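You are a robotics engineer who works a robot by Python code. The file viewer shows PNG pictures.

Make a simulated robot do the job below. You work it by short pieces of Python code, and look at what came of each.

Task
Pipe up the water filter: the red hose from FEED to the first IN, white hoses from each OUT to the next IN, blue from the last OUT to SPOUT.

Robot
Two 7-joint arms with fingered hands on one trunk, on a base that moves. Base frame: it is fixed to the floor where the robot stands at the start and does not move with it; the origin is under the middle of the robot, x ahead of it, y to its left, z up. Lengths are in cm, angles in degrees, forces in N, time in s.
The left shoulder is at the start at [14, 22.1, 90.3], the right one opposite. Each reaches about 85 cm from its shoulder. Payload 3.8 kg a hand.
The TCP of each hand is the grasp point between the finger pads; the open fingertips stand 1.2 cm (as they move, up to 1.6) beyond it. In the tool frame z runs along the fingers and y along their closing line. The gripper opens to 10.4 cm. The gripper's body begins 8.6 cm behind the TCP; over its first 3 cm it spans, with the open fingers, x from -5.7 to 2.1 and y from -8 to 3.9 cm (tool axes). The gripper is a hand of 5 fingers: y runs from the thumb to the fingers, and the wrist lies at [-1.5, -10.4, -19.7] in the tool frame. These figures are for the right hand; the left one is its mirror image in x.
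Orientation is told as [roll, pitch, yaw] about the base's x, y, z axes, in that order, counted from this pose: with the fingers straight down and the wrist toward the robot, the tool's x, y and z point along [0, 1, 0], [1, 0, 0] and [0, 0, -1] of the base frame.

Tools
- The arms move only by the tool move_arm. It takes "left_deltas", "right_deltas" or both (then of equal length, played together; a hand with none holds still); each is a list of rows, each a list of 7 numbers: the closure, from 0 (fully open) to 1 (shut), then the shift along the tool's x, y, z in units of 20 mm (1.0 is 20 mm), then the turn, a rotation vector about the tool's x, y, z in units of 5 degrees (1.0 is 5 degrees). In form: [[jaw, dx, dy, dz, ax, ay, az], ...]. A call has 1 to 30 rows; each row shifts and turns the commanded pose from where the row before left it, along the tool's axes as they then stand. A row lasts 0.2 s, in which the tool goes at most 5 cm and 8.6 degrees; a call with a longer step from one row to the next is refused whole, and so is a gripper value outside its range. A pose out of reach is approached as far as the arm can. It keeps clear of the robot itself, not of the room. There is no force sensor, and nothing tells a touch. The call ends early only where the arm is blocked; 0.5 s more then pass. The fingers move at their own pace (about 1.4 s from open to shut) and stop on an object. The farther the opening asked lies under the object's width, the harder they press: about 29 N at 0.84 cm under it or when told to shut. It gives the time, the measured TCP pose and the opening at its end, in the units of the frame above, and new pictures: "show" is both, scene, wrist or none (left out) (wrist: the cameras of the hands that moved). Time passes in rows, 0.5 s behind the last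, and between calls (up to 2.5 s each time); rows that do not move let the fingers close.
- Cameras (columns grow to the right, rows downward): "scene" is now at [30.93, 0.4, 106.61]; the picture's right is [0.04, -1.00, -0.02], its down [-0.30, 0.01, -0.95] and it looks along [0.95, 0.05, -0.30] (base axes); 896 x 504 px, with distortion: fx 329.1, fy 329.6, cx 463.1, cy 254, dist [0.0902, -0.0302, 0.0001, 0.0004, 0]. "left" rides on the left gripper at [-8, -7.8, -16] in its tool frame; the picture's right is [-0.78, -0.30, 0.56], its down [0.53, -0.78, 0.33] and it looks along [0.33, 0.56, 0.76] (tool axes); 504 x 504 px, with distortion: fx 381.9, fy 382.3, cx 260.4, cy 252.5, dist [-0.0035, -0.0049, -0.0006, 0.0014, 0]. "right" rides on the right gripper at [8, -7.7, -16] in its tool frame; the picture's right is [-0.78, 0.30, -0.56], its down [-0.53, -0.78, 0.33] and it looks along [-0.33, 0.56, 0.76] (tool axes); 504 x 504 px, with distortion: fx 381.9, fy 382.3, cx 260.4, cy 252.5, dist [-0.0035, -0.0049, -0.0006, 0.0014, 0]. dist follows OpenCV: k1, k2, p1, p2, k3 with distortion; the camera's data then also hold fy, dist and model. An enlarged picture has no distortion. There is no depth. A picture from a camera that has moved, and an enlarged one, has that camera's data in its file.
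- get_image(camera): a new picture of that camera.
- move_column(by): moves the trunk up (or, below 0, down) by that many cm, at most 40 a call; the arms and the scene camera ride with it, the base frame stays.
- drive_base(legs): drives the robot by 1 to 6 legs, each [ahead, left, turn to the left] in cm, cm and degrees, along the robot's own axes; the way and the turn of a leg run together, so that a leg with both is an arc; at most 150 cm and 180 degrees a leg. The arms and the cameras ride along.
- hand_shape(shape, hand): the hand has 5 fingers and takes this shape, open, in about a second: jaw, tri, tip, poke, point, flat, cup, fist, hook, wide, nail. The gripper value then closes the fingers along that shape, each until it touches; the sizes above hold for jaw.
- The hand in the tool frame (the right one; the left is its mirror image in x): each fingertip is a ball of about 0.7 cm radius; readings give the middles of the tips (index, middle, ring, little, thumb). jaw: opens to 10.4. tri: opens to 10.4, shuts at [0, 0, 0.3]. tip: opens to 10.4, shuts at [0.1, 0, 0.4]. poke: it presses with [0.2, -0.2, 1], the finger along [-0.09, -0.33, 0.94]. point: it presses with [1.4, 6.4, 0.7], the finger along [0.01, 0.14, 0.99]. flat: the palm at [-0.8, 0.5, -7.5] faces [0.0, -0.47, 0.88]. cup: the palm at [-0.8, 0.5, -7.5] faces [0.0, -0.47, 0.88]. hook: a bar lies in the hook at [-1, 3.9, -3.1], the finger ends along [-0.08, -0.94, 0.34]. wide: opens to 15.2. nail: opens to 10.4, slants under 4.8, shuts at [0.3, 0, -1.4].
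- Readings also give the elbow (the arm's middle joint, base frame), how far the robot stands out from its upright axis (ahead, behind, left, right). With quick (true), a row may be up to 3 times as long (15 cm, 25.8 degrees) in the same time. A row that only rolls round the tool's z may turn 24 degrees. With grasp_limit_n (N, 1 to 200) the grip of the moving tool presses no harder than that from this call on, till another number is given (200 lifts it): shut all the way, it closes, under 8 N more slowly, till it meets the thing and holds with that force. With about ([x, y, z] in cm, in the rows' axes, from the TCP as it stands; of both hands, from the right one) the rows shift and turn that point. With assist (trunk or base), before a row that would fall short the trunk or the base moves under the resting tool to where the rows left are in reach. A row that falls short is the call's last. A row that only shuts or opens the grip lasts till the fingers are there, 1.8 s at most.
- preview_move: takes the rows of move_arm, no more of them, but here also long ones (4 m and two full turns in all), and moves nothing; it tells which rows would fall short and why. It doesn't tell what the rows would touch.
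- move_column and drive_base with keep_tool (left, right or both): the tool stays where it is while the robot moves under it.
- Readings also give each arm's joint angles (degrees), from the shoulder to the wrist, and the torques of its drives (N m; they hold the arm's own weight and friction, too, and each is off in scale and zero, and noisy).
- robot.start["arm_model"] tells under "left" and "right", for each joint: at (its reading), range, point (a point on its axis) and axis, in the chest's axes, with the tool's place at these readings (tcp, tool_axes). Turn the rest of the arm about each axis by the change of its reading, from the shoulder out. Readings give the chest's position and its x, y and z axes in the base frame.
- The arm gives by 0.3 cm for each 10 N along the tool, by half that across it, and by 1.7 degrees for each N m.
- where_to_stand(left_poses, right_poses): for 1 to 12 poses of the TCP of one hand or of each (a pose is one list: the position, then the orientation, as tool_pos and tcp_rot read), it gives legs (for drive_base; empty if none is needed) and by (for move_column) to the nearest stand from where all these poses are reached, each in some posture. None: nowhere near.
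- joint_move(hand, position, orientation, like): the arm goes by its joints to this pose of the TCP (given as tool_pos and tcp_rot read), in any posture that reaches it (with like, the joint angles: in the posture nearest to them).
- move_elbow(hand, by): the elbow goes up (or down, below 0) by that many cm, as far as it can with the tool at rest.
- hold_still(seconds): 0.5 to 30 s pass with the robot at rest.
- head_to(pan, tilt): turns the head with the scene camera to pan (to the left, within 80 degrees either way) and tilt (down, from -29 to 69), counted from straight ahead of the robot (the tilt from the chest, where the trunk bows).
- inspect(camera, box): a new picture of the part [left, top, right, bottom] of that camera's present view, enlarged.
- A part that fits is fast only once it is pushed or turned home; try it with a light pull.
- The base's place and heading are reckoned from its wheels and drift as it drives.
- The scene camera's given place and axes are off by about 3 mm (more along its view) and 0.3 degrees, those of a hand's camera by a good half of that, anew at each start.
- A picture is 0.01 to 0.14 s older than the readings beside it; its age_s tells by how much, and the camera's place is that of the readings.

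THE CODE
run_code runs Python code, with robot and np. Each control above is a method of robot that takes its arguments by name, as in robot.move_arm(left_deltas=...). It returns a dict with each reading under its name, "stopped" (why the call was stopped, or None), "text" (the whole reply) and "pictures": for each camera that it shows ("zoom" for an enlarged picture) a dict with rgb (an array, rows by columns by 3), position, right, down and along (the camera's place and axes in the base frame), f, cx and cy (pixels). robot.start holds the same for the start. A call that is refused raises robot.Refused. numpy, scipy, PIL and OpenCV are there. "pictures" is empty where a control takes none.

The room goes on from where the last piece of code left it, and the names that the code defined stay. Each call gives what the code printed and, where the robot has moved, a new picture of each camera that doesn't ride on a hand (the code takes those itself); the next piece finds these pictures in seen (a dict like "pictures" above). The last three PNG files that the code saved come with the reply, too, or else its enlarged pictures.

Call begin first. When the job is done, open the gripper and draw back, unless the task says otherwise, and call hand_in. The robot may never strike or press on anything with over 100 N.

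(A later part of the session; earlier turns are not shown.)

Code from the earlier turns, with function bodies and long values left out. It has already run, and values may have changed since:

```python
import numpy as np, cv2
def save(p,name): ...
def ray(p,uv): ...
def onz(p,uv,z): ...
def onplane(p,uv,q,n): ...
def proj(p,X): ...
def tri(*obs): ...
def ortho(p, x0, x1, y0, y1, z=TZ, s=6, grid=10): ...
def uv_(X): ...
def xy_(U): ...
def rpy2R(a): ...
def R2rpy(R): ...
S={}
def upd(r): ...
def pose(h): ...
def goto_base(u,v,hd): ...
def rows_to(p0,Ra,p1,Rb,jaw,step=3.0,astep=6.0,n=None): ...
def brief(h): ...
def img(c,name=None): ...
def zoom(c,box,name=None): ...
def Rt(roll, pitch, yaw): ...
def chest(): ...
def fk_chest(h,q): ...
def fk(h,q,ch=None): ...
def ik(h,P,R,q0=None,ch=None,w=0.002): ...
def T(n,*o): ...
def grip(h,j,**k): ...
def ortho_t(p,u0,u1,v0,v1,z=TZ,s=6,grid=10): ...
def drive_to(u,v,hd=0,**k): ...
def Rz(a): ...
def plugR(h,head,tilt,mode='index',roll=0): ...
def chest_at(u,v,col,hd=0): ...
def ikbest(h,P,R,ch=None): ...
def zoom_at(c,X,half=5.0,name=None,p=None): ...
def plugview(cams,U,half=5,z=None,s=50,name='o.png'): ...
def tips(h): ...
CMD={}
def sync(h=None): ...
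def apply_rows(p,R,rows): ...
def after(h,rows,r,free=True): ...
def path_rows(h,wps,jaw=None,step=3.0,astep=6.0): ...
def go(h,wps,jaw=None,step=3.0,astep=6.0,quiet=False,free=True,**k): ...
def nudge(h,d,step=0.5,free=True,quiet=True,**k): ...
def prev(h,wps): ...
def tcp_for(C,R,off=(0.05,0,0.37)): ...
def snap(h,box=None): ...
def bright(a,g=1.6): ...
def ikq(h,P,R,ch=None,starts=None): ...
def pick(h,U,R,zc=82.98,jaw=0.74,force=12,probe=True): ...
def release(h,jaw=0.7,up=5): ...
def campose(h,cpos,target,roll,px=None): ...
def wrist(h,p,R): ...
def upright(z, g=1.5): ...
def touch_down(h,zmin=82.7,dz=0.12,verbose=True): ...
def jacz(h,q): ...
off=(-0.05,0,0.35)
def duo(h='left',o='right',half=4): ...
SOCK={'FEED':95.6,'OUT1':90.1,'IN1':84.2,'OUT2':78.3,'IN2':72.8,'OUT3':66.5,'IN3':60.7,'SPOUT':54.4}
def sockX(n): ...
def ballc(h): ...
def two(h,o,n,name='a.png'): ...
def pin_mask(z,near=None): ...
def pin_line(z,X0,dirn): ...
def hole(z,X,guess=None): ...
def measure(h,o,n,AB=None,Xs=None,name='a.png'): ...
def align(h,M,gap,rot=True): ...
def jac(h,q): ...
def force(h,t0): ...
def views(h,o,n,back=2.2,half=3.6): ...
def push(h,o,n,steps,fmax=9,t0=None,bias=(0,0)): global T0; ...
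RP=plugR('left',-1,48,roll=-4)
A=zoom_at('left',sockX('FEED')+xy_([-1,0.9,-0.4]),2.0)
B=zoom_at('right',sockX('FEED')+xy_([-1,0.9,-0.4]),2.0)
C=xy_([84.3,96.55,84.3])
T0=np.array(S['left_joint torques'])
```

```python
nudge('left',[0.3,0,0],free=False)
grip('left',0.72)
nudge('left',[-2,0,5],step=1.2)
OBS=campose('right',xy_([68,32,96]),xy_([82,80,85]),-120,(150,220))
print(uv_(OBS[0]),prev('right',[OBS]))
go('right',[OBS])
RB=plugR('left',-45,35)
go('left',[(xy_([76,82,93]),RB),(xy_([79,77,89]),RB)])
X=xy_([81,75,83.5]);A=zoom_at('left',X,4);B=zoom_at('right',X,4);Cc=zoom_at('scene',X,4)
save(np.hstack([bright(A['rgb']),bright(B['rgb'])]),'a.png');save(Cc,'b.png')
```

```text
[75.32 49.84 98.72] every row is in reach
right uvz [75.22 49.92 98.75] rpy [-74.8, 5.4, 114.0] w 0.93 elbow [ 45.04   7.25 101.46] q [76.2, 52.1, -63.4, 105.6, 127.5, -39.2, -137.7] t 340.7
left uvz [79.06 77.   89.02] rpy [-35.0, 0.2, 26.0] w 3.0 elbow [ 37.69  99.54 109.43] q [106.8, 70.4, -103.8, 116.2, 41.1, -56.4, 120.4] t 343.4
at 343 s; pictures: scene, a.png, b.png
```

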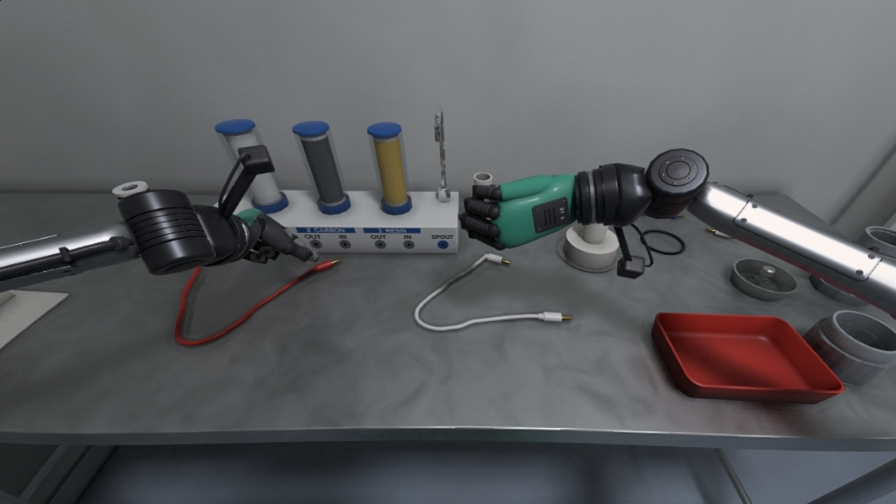

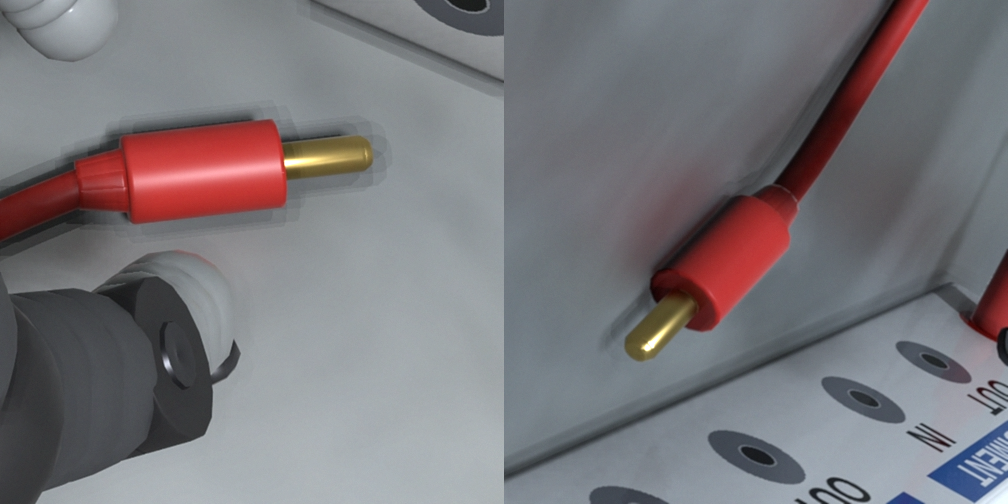

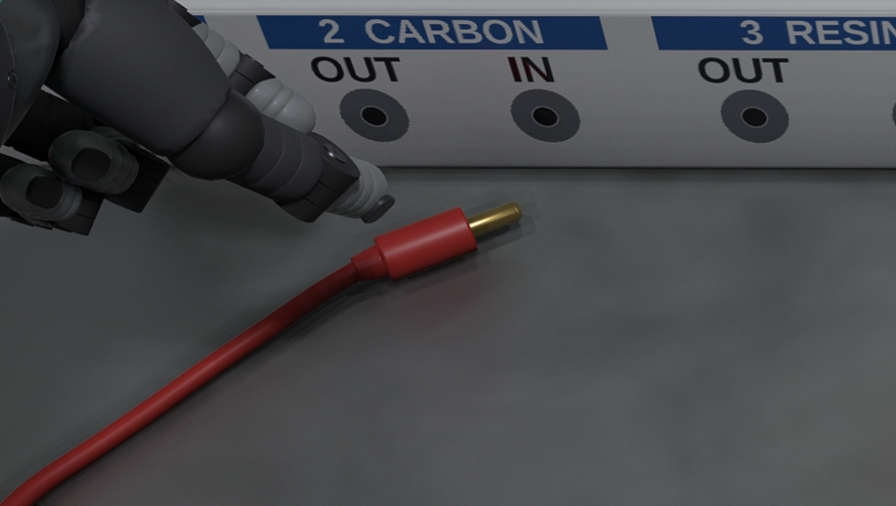

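```python
def plugpose(z,front,rear,zz=82.9,back=1.6):
    f,r=uv_(onz(z,front,zz)),uv_(onz(z,rear,zz));d=(f-r);L=np.linalg.norm(d);d/=L
    hd=np.degrees(np.arctan2(d[1],d[0]));g=f-back*d;print('front',f,'L %.2f'%L,'heading %.1f'%hd,'grasp',g);return g[:2],hd
g,hd=plugpose(A,(282,163),(125,179))
plugpose(Cc,(468,229),(384,258))
def pick2(h,g,R,force=8,jaw=0.74,z0=83.25):
    off=(0.05 if h=='right' else -0.05,0,0.35);C=list(g)
    go(h,[(tcp_for(xy_(C+[85.5]),R,off),R)],jaw=jaw,step=1.2,quiet=True)
    go(h,[(tcp_for(xy_(C+[z0]),R,off),R)],step=0.6)
    ok=touch_down(h,zmin=CMD[h][0][2]-0.7,dz=0.1);print(ok,tips(h)[[0,4]])
    nudge(h,[0,0,0.05],free=False)
    a=snap(h)['rgb'];grip(h,1.0,grasp_limit_n=force);b=snap(h)['rgb']
    nudge(h,[0,0,1.8],step=0.5);c=snap(h)['rgb']
    save(bright(np.hstack([a,b,c]),1.4),'a.png')
RB=plugR('left',hd,35,roll=0)
pick2('left',g,RB,force=8)
```

```text
front [82.93 75.26 82.9 ] L 2.68 heading -56.3 grasp [82.04 76.6  82.9 ]
front [82.85 75.15 82.9 ] L 2.50 heading -57.7 grasp [81.99 76.51 82.9 ]
left uvz [82.   76.65 83.72] rpy [-35.0, 0.3, 15.0] w 2.93 elbow [ 39.72  98.38 108.12] q [101.5, 65.9, -106.8, 103.8, 42.5, -38.6, 110.2] t 345.6
83.45 83.43 [17.5   0.25  8.17 -0.3  -0.37  0.34  0.  ] fz 0.5
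83.35 83.48 [17.15  0.67  8.33 -0.45 -0.2   0.36 -0.09] fz 0.5
83.25 83.17 [17.94  0.31  8.16 -0.37 -0.29  0.31 -0.04] fz -0.3
83.15 83.16 [16.69 -0.13  8.03 -0.6  -0.33  0.33 -0.01] fz 1.0
83.05 83.07 [15.62  0.51  7.3   0.16 -0.1   0.23 -0.08] fz 2.4
True [[83.85 77.85 82.76]
 [80.48 75.54 82.86]]
348.4 2.73 [-0.03, 2.01, 0.39] [-0.09, -1.94, 0.28]
349.7 1.15 [-0.13, 1.29, 0.39] [-0.1, -1.12, 0.29]
350.9 0.97 [0.02, 1.38, 0.38] [0.09, -1.18, 0.28]
at 351 s; pictures: scene, a.png
```

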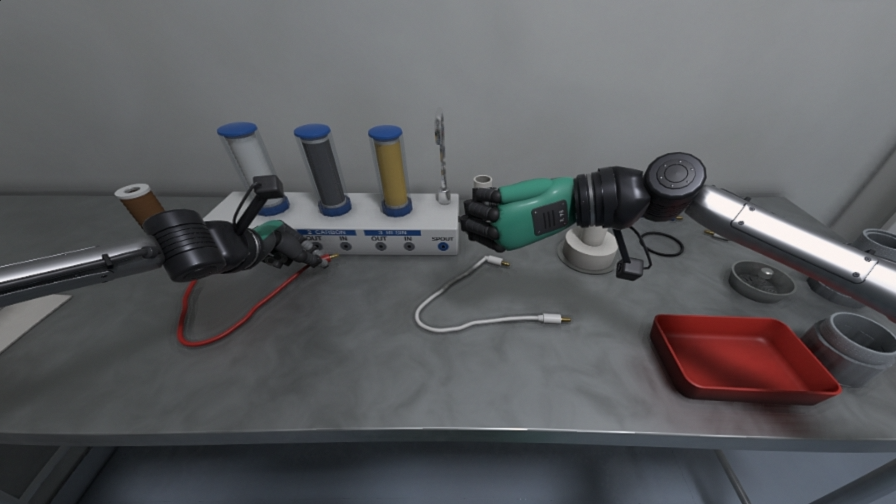

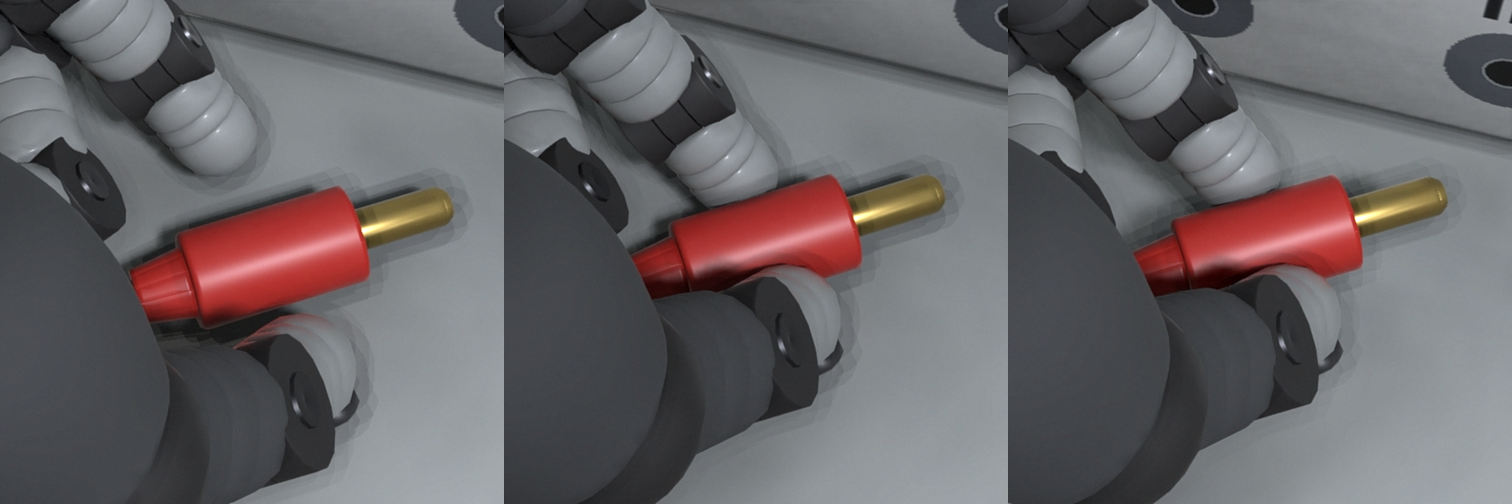

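```python
SOCK={k:v+0.75 for k,v in SOCK.items()}
def sockX(n): return xy_([86.2,SOCK[n],84.45])
go('left',[(xy_([79.5,80,85.0]),plugR('left',-30,35)),(xy_([79.8,85,84.9]),plugR('left',0,35))],step=0.8,astep=4)
M=measure('left','right','IN1')
```

```text
left uvz [79.86 85.12 84.98] rpy [-35.0, 0.0, 70.9] w 1.01 elbow [ 43.45  96.1  108.2 ] q [100.3, 57.6, -102.8, 104.9, 37.3, -88.5, 155.9] t 354.3
hole [86.32 85.87 84.19] [0.12, 0.12] tip [83.16 85.47 84.27] [0.12, 0.12] hole-tip [ 3.16  0.41 -0.09] yaw 0.7 pitch(up) 1.7 tip-ball [ 3.11  0.45 -0.44] w 1.01
at 354 s; pictures: scene, a.png
```

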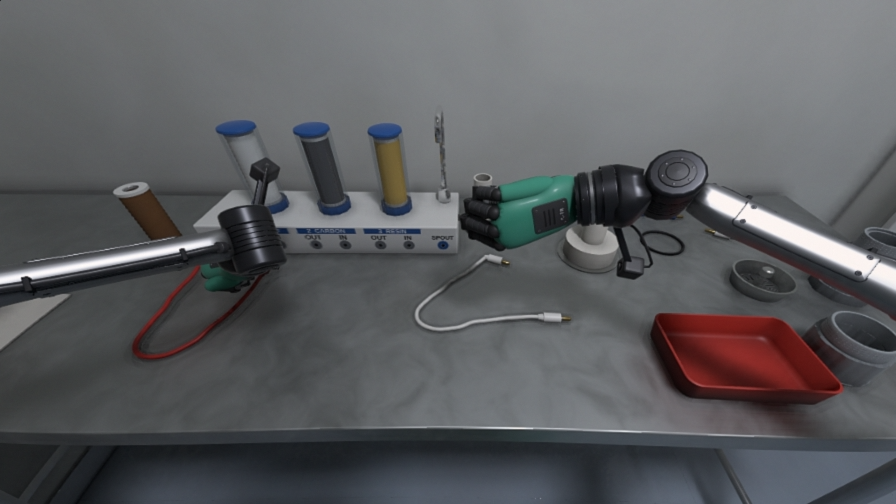

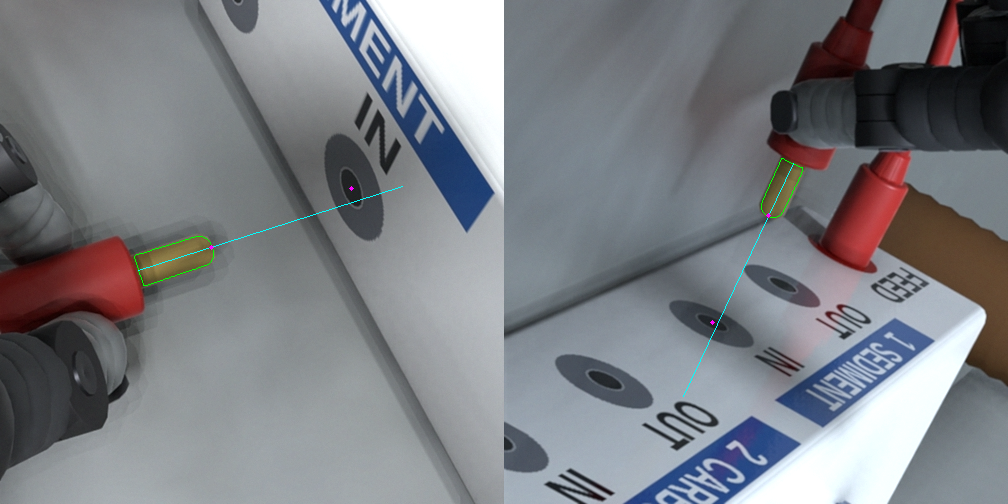

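```python
align('left',M,0.6)
M=measure('left','right','IN1')
```

```text
hole [86.35 85.91 84.16] [0.13, 0.13] tip [85.9  85.89 84.13] [0.13, 0.13] hole-tip [0.45 0.03 0.02] yaw -0.1 pitch(up) 0.8 tip-ball [ 3.26  0.47 -0.49] w 1.01
at 356 s; pictures: scene, a.png
```

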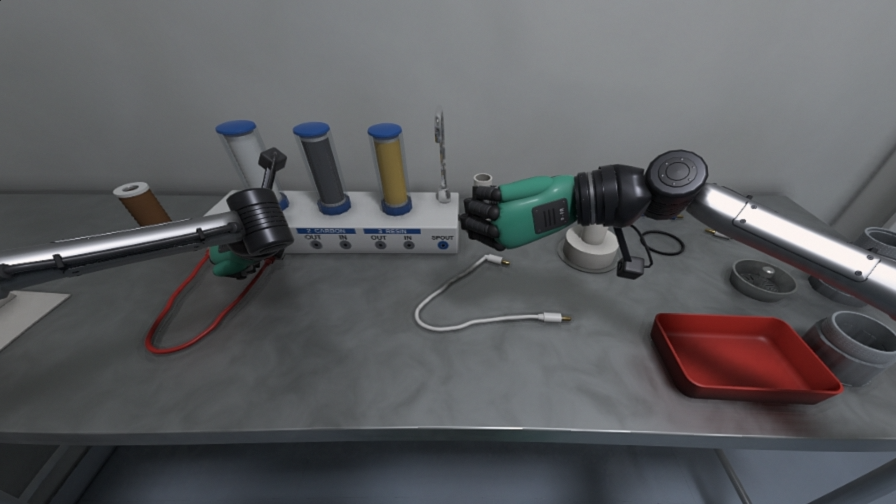

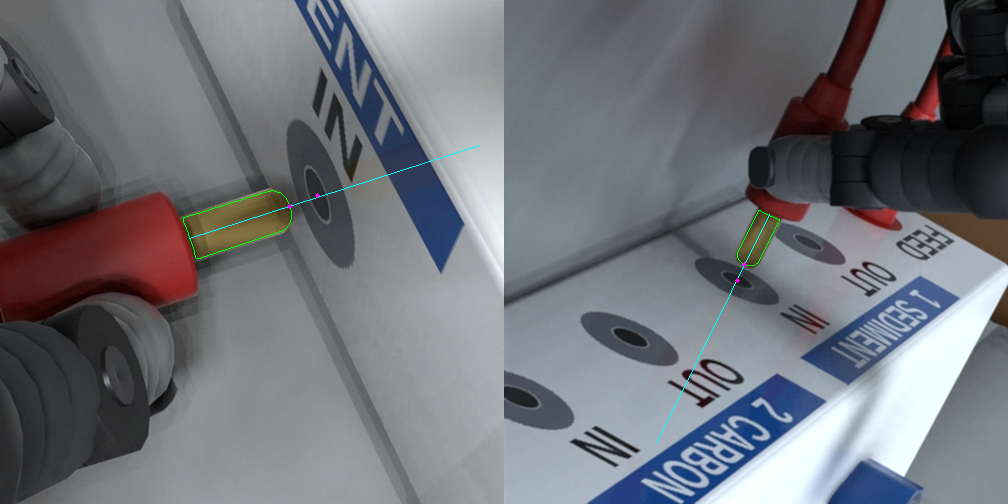

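```python
AXIS=(uv_(CMD['left'][0]+CMD['left'][1]@np.array([0,0,0.35]))[1:]);print(AXIS)
push('left','right','IN1',[0.6,0.3],fmax=3)
grip('left',1.0,grasp_limit_n=16)
push('left','right','IN1',[0.05,0.25,0.25,0.25],fmax=5,t0=T0)
```

```text
[85.48 84.63]
cmd [83.01 85.48 84.92] meas [83.14 85.49 84.92] F [-0.32  0.23  0.37] w 1.01 [-0.05, 1.33, 0.4] [-0.1, -1.18, 0.27]
cmd [83.31 85.48 84.92] meas [83.35 85.59 84.9 ] F [ 1.48  0.63 -1.11] w 1.15 [-0.05, 1.33, 0.4] [-0.1, -1.18, 0.27]
cmd [83.36 85.48 84.92] meas [83.38 85.49 84.97] F [ 0.36 -0.46  0.42] w 1.06 [-0.02, 1.3, 0.38] [-0.04, -1.13, 0.41]
cmd [83.61 85.48 84.92] meas [83.54 85.55 85.03] F [ 1.73 -0.27  0.54] w 0.96 [-0.02, 1.3, 0.38] [0.01, -1.01, 0.29]
cmd [83.86 85.48 84.92] meas [83.67 85.45 85.05] F [ 3.34 -0.27 -0.  ] w 1.04 [-0.06, 1.19, 0.45] [0.0, -0.97, 0.23]
cmd [84.11 85.48 84.92] meas [83.98 85.43 85.07] F [ 2.58 -0.17 -0.08] w 1.04 [-0.06, 1.19, 0.45] [0.0, -0.97, 0.23]
at 362 s; pictures: scene, a.png
```

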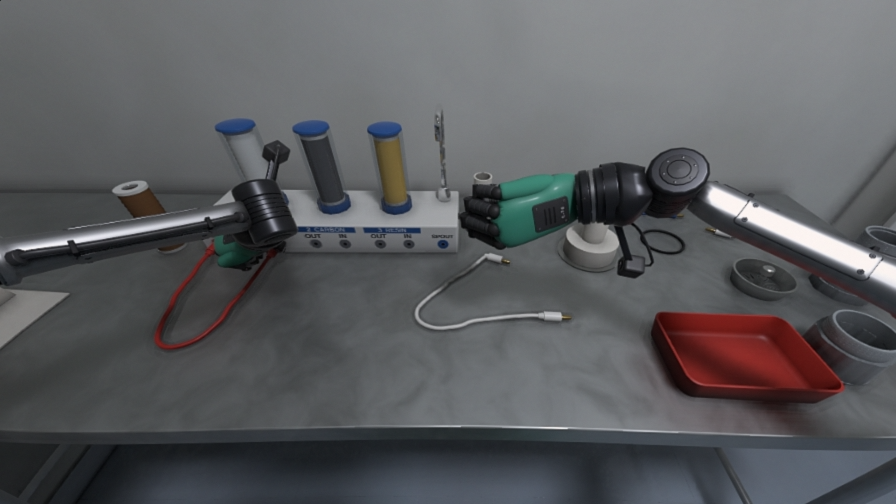

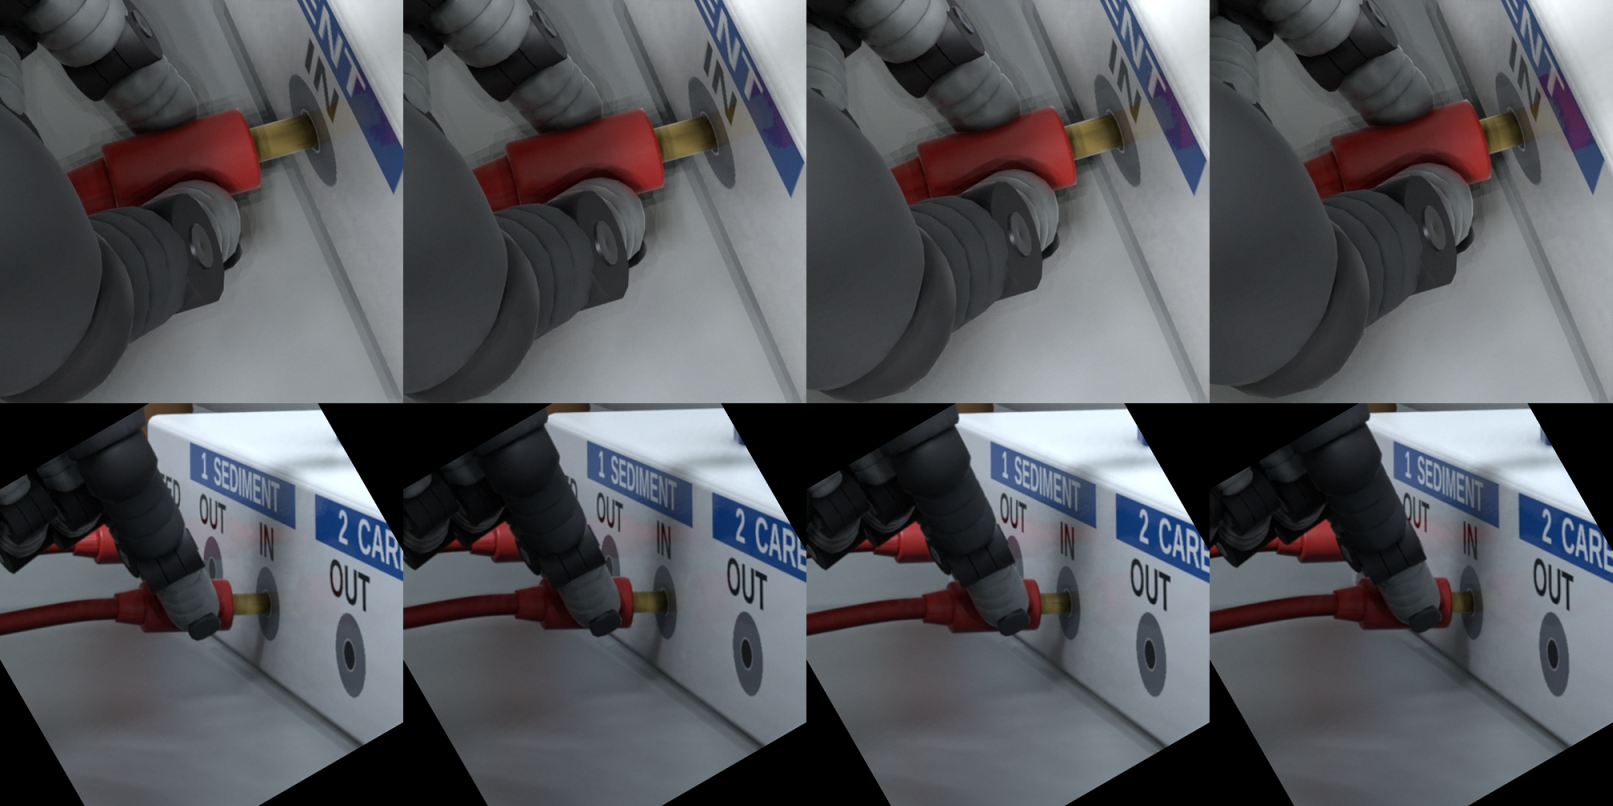

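```python
def neck(h,o,n,C,roll=-4,tilt=48,steps=(0.5,0.4,0.3,0.3,0.3),fmax=14):
    off=(0.05 if h=='right' else -0.05,0,0.35);sg=1 if h=='left' else -1
    grip(h,0.75)
    RP=plugR(h,0,tilt,roll=roll*sg)
    go(h,[(tcp_for(xy_(C),RP,off),RP)],step=0.5,astep=3)
    a=views(h,o,n)
    grip(h,1.0,grasp_limit_n=200);print(S[h+'_width'],S[h+'_fingertips'][0],S[h+'_fingertips'][4])
    save(np.hstack([a,views(h,o,n)]),'b.png')
    if steps: push(h,o,n,steps,fmax=fmax,bias=(-0.12*sg,-0.1))
neck('left','right','IN1',[82.2,85.5,84.33])
```

```text
left uvz [81.82 85.62 84.62] rpy [-48.2, 4.0, 71.3] w 2.71 elbow [ 42.58  96.68 106.77] q [97.0, 59.8, -103.4, 105.6, 26.6, -81.0, 168.6] t 364.6
0.07 [-0.1, 0.81, 0.37] [0.03, -0.88, 0.34]
cmd [82.39 85.48 84.5 ] meas [81.96 85.56 84.67] F [ 8.08  1.09 -0.67] w 0.07 [-0.1, 0.81, 0.37] [0.03, -0.88, 0.34]
cmd [82.79 85.43 84.46] meas [82.11 85.43 84.53] F [12.11  0.36 -0.02] w 0.07 [-0.1, 0.81, 0.37] [0.03, -0.88, 0.34]
cmd [83.09 85.39 84.43] meas [82.19 85.41 84.49] F [19.05  1.51 -0.64] w 0.08 [-0.08, 0.95, 0.33] [-0.04, -0.87, 0.35]
at 370 s; pictures: scene, b.png, a.png
```

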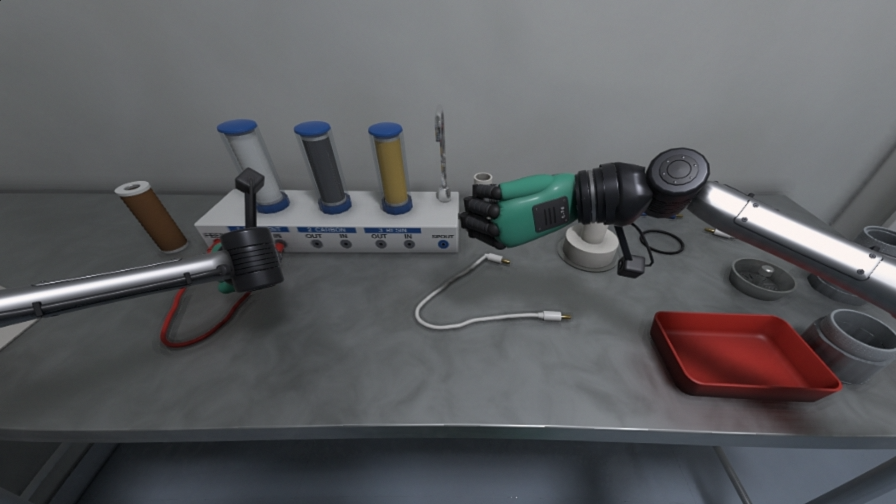

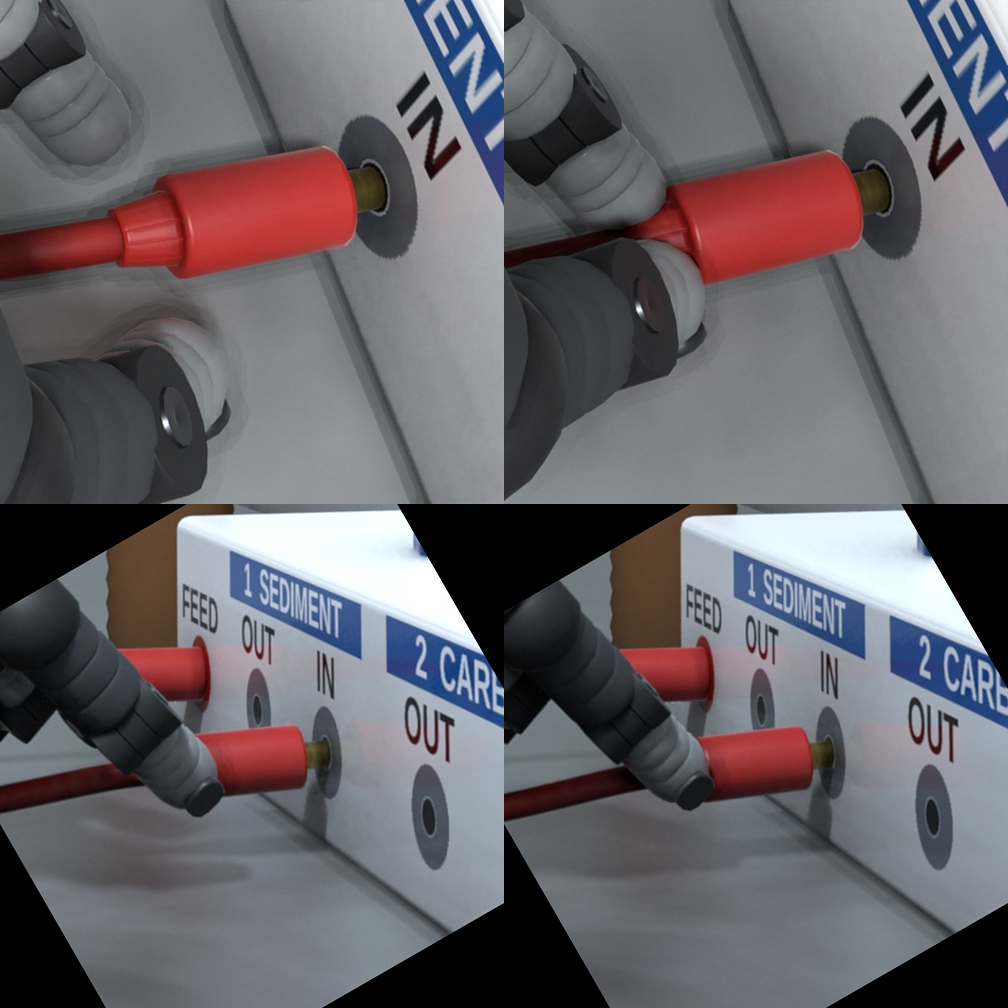

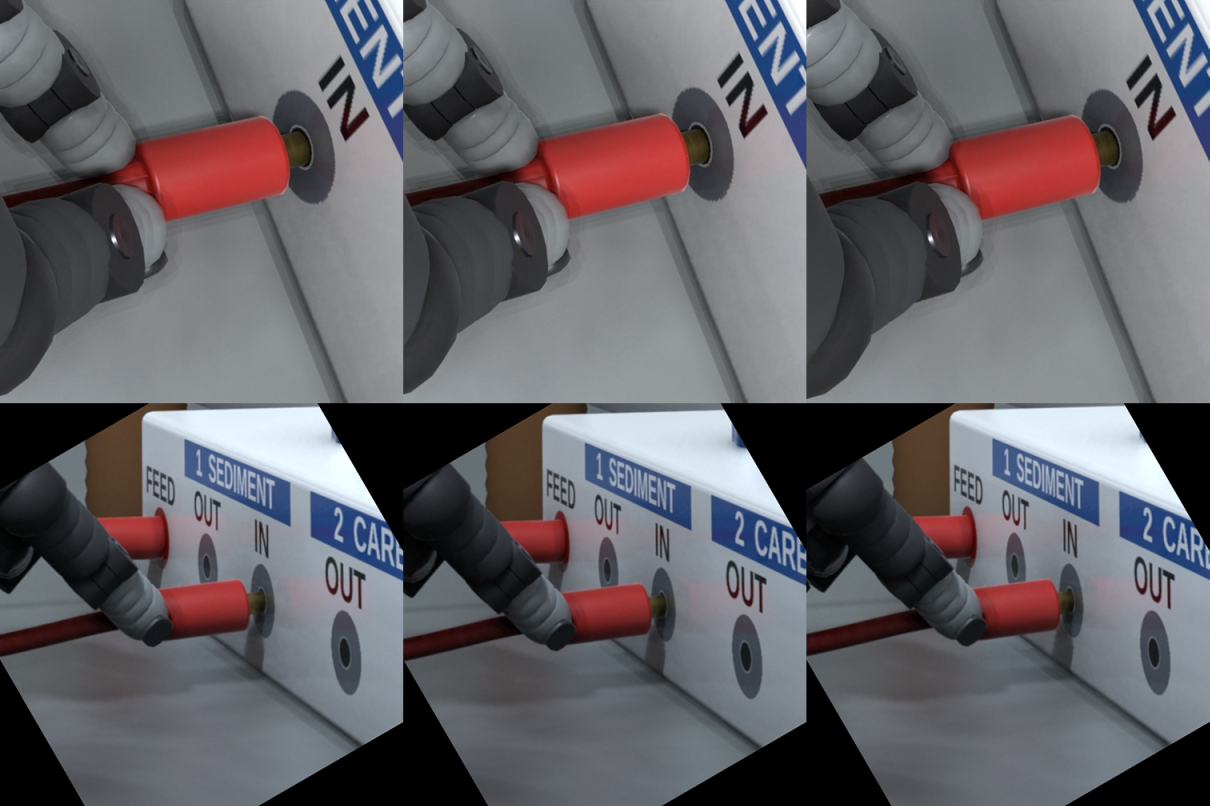

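```python
nudge('left',[-1.1,0.12,0.1],step=0.3,free=False)
neck('left','right','IN1',[82.3,85.55,84.02],steps=(0.5,0.3,0.3),fmax=12)
```

```text
left uvz [81.96 85.51 84.26] rpy [-48.1, 4.0, 71.3] w 3.03 elbow [ 42.73  96.64 107.05] q [97.9, 59.1, -104.9, 104.9, 26.9, -80.4, 169.3] t 372.3
0.47 [-0.14, 0.8, 0.35] [-0.02, -0.82, 0.22]
cmd [82.5  85.49 84.18] meas [82.15 85.61 84.14] F [7.02 0.76 0.73] w 0.36 [-0.08, 0.88, 0.4] [0.01, -0.67, 0.25]
cmd [82.8  85.46 84.15] meas [82.32 85.53 84.05] F [10.3   1.3   0.82] w 0.3 [-0.08, 0.88, 0.4] [0.01, -0.67, 0.25]
cmd [83.1  85.42 84.12] meas [82.64 85.43 84.15] F [9.93 1.16 0.23] w 0.31 [-0.08, 0.88, 0.4] [0.06, -0.61, 0.26]
at 378 s; pictures: scene, b.png, a.png
```

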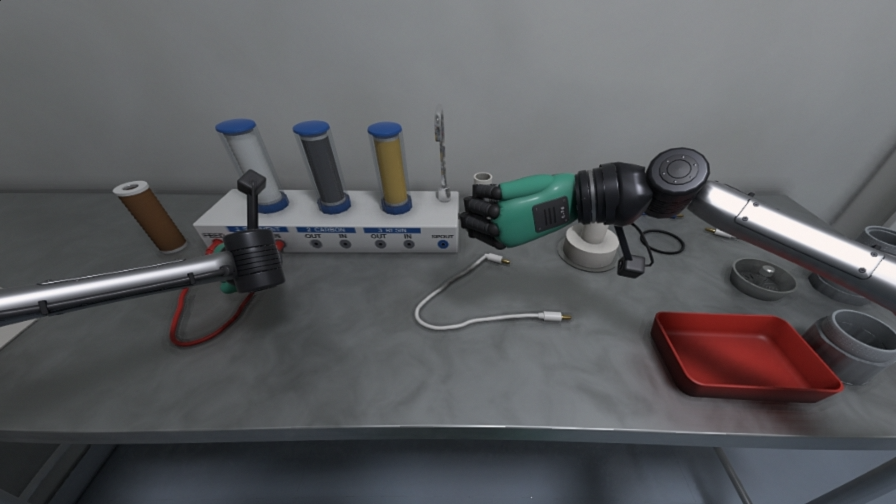

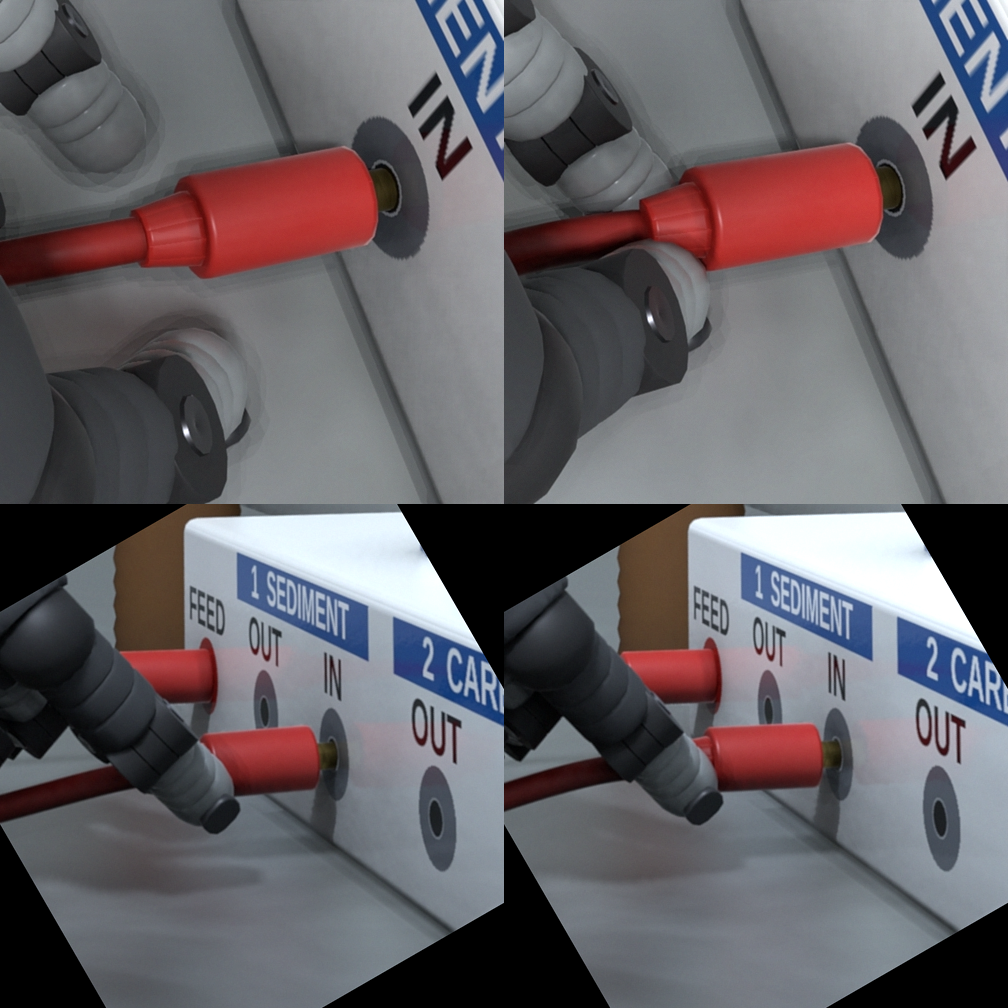

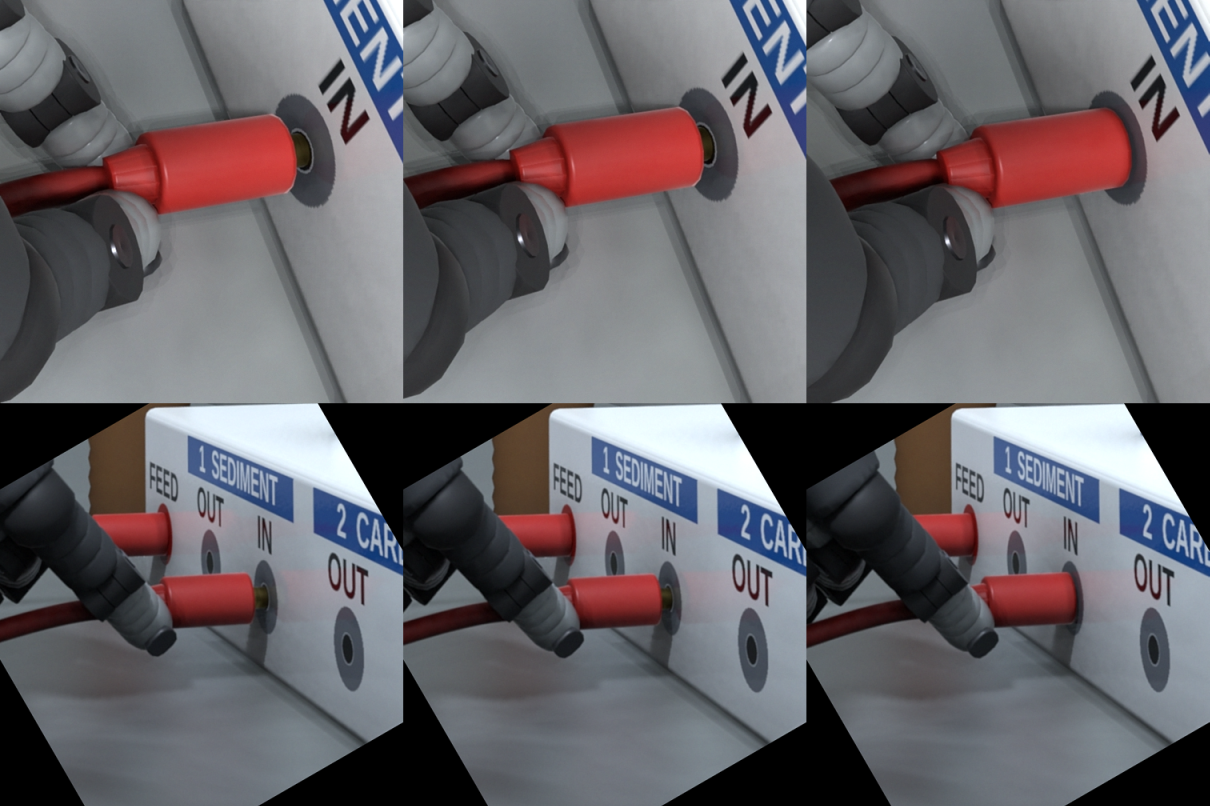

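```python
push('left','right','IN1',[0.3],fmax=14,t0=T0)
nudge('left',[-1.0,0.1,0.1],step=0.3,free=False)
grip('left',0.72)
nudge('left',[-1,0,4],step=1.0)
go('left',[(xy_([74,80,95]),plugR('left',-30,35))])
A=zoom_at('right',sockX('OUT1')+xy_([-2,0,0]),5);save(upright(A),'b.png')
zoom_at('scene',sockX('OUT1')+xy_([-5,0,0]),10,'c.png')
```

```text
cmd [83.4  85.42 84.12] meas [82.78 85.46 84.09] F [10.73  0.89  2.4 ] w 0.31 [-0.12, 0.82, 0.38] [0.14, -0.59, 0.22]
left uvz [74.02 79.96 95.08] rpy [-35.0, -0.1, 41.0] w 3.08 elbow [ 34.65 100.68 110.3 ] q [109.3, 76.8, -96.3, 128.1, 44.1, -77.3, 128.3] t 383.6
at 384 s; pictures: scene, a.png, b.png, c.png
```

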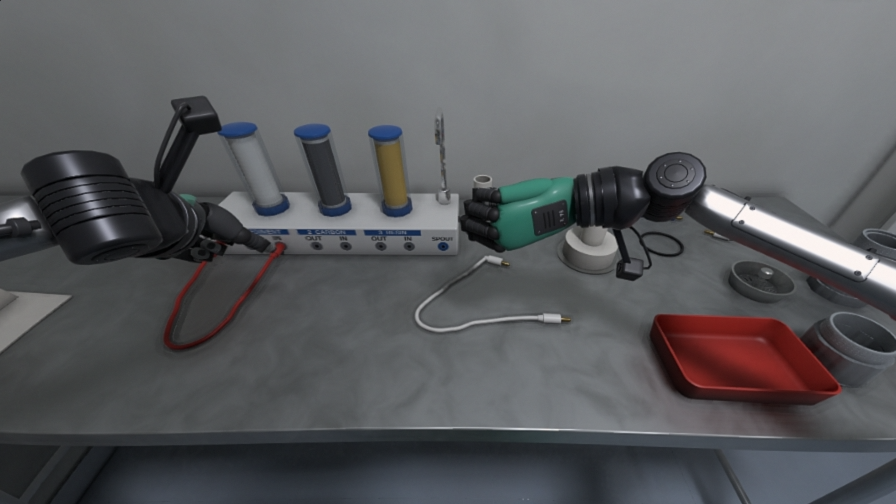

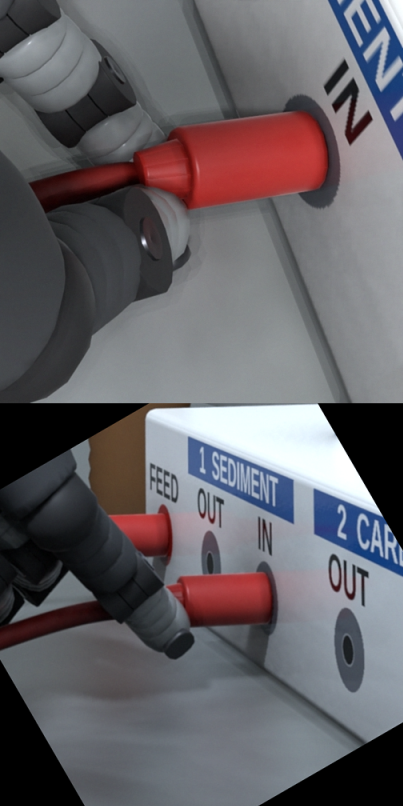

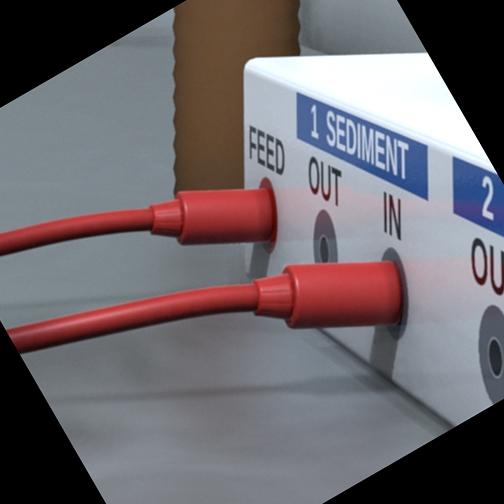

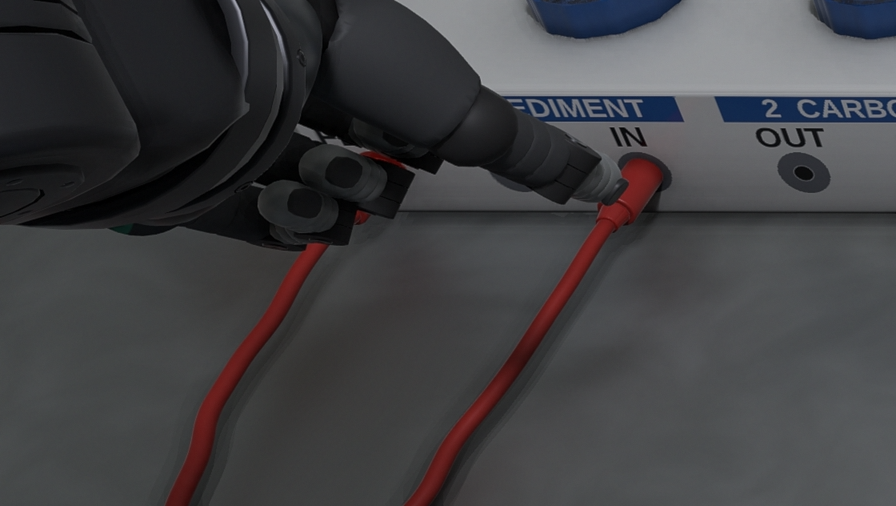

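```python
OBS=campose('right',xy_([62,12,104]),xy_([80,48,84]),-120,(150,220))
print(uv_(OBS[0]),uv_(wrist('right',*OBS)),prev('right',[OBS]))
go('right',[OBS])
RB=plugR('left',-90,30)
go('left',[(xy_([74,60,96]),plugR('left',-70,30)),(xy_([77,49,91]),RB)])
Zs=plugview(['left','right'],[82,47],half=6,s=42,name='o2.png',z=82.9)
save(ortho_t(img('scene'),55,95,25,105,z=82.5,s=11,grid=5),'o.png')
```

```text
[ 72.43  28.32 102.  ] [ 63.25  12.24 114.47] every row is in reach
right uvz [ 72.46  28.34 102.09] rpy [-62.2, 12.1, 105.8] w 0.93 elbow [ 33.26   0.08 107.67] q [75.3, 80.7, -52.9, 108.7, 134.3, -58.7, -135.1] t 385.8
left uvz [76.99 48.85 90.97] rpy [-30.1, 0.0, -19.3] w 3.08 elbow [ 50.35  88.64 110.34] q [106.2, 37.8, -97.9, 104.1, 60.9, -46.8, 89.3] t 388.7
at 389 s; pictures: scene, o2.png, o.png
```

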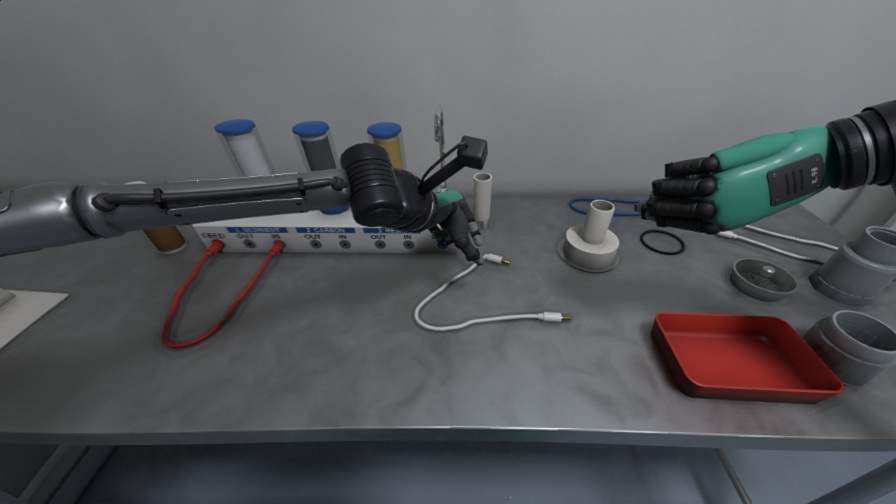

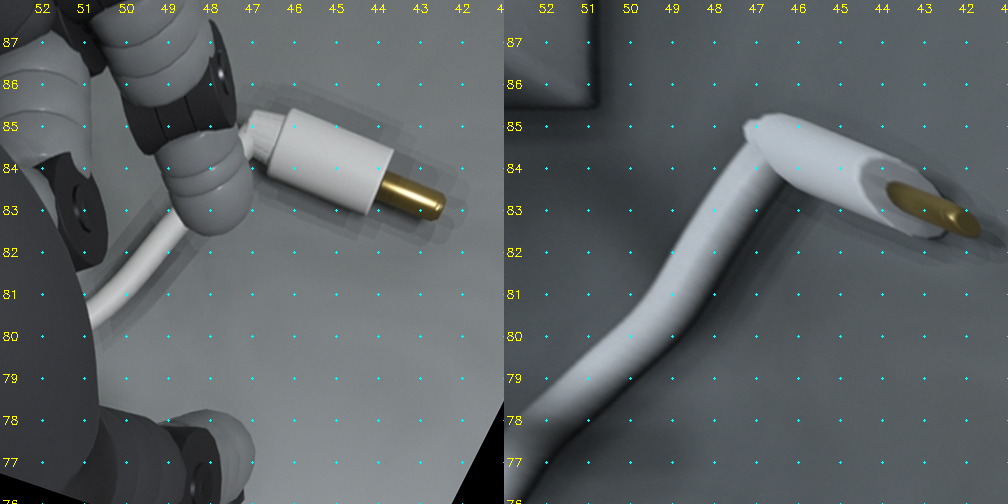

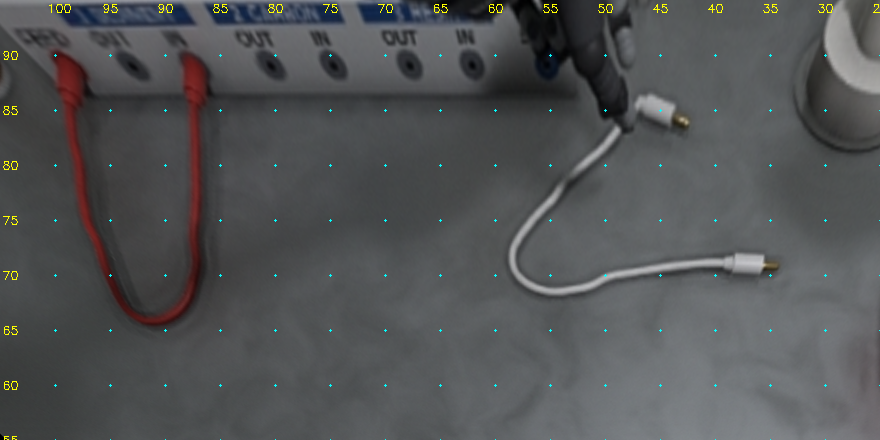

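```python
RB=plugR('left',-112,0)
print(prev('left',[(xy_([82,45,90]),RB),(xy_([84.3,45.4,83.3]),RB),(xy_([79,50,85]),plugR('left',-60,0)),(xy_([78,62,85]),plugR('left',-10,0))]))
go('left',[(xy_([80,45,92]),RB),(xy_([84.2,45.3,89]),RB)])
Zs=plugview(['left'],[84,45],half=5,s=50,name='o2.png',z=82.9);img('left','l.png')
```

```text
every row is in reach
left uvz [84.17 45.39 89.02] rpy [-0.1, 0.4, -41.1] w 3.08 elbow [ 54.84  76.31 112.24] q [109.9, 11.9, -102.1, 70.2, 76.3, -53.9, 43.6] t 391.0
at 391 s; pictures: scene, o2.png, l.png
```

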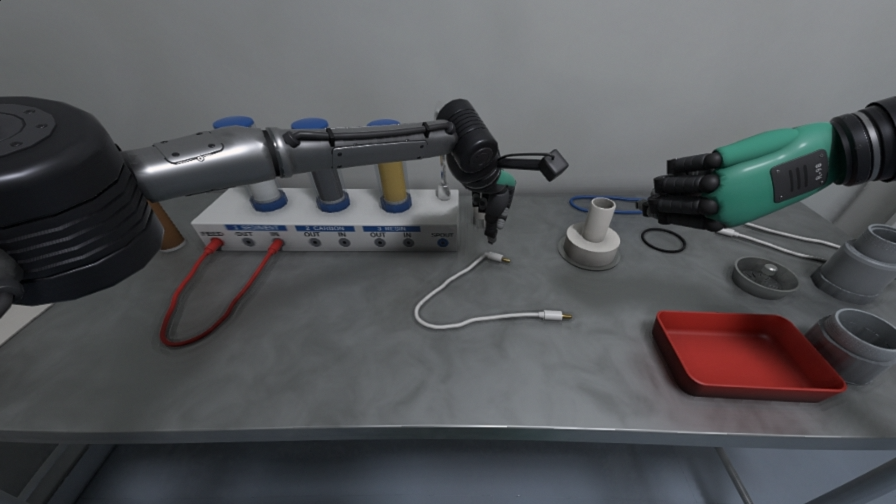

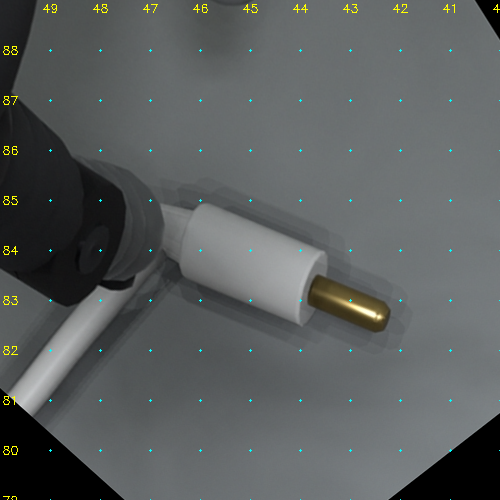

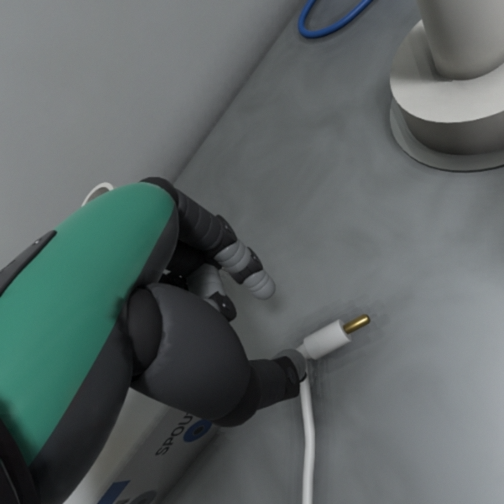

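```python
pick2('left',[83.72,45.0],RB,force=8)
go('left',[(xy_([80,46,85]),plugR('left',-80,0)),(xy_([80,48,85]),plugR('left',-30,0))],step=1,astep=4)
snap('left');img('left','l.png')
```

```text
left uvz [83.79 45.14 83.53] rpy [0.2, -0.1, -41.1] w 2.72 elbow [ 54.89  75.55 110.03] q [105.9, 11.1, -105.6, 70.7, 70.8, -49.2, 48.5] t 393.2
83.49 83.49 [24.43  0.19  7.11 -1.95 -0.16  0.41 -0.05] fz 0.5
83.39 83.38 [24.21  0.25  7.26 -2.16 -0.17  0.4  -0.06] fz 0.4
83.29 83.44 [24.51  1.07  7.3  -1.51 -0.2   0.38  0.  ] fz -0.1
83.19 83.4 [24.08  0.21  7.48 -2.23 -0.17  0.38 -0.04] fz 0.1
83.09 83.13 [22.46  0.26  6.88 -2.2  -0.05  0.25 -0.07] fz 2.5
True [[85.53 44.13 82.78]
 [81.68 45.81 82.87]]
395.5 2.72 [-0.13, 2.01, 0.35] [-0.02, -2.19, 0.26]
396.8 1.07 [-0.07, 1.24, 0.37] [-0.02, -1.21, 0.27]
398.0 1.01 [-0.07, 1.24, 0.37] [-0.02, -1.21, 0.27]
left uvz [80.07 47.88 84.99] rpy [-0.2, 0.2, 41.1] w 1.01 elbow [ 54.22  66.27 108.79] q [102.4, -7.6, -99.3, 52.7, 63.8, -100.9, 118.4] t 402.9
402.9 1.01 [-0.07, 1.24, 0.37] [-0.02, -1.21, 0.27]
at 403 s; pictures: scene, a.png, l.png
```

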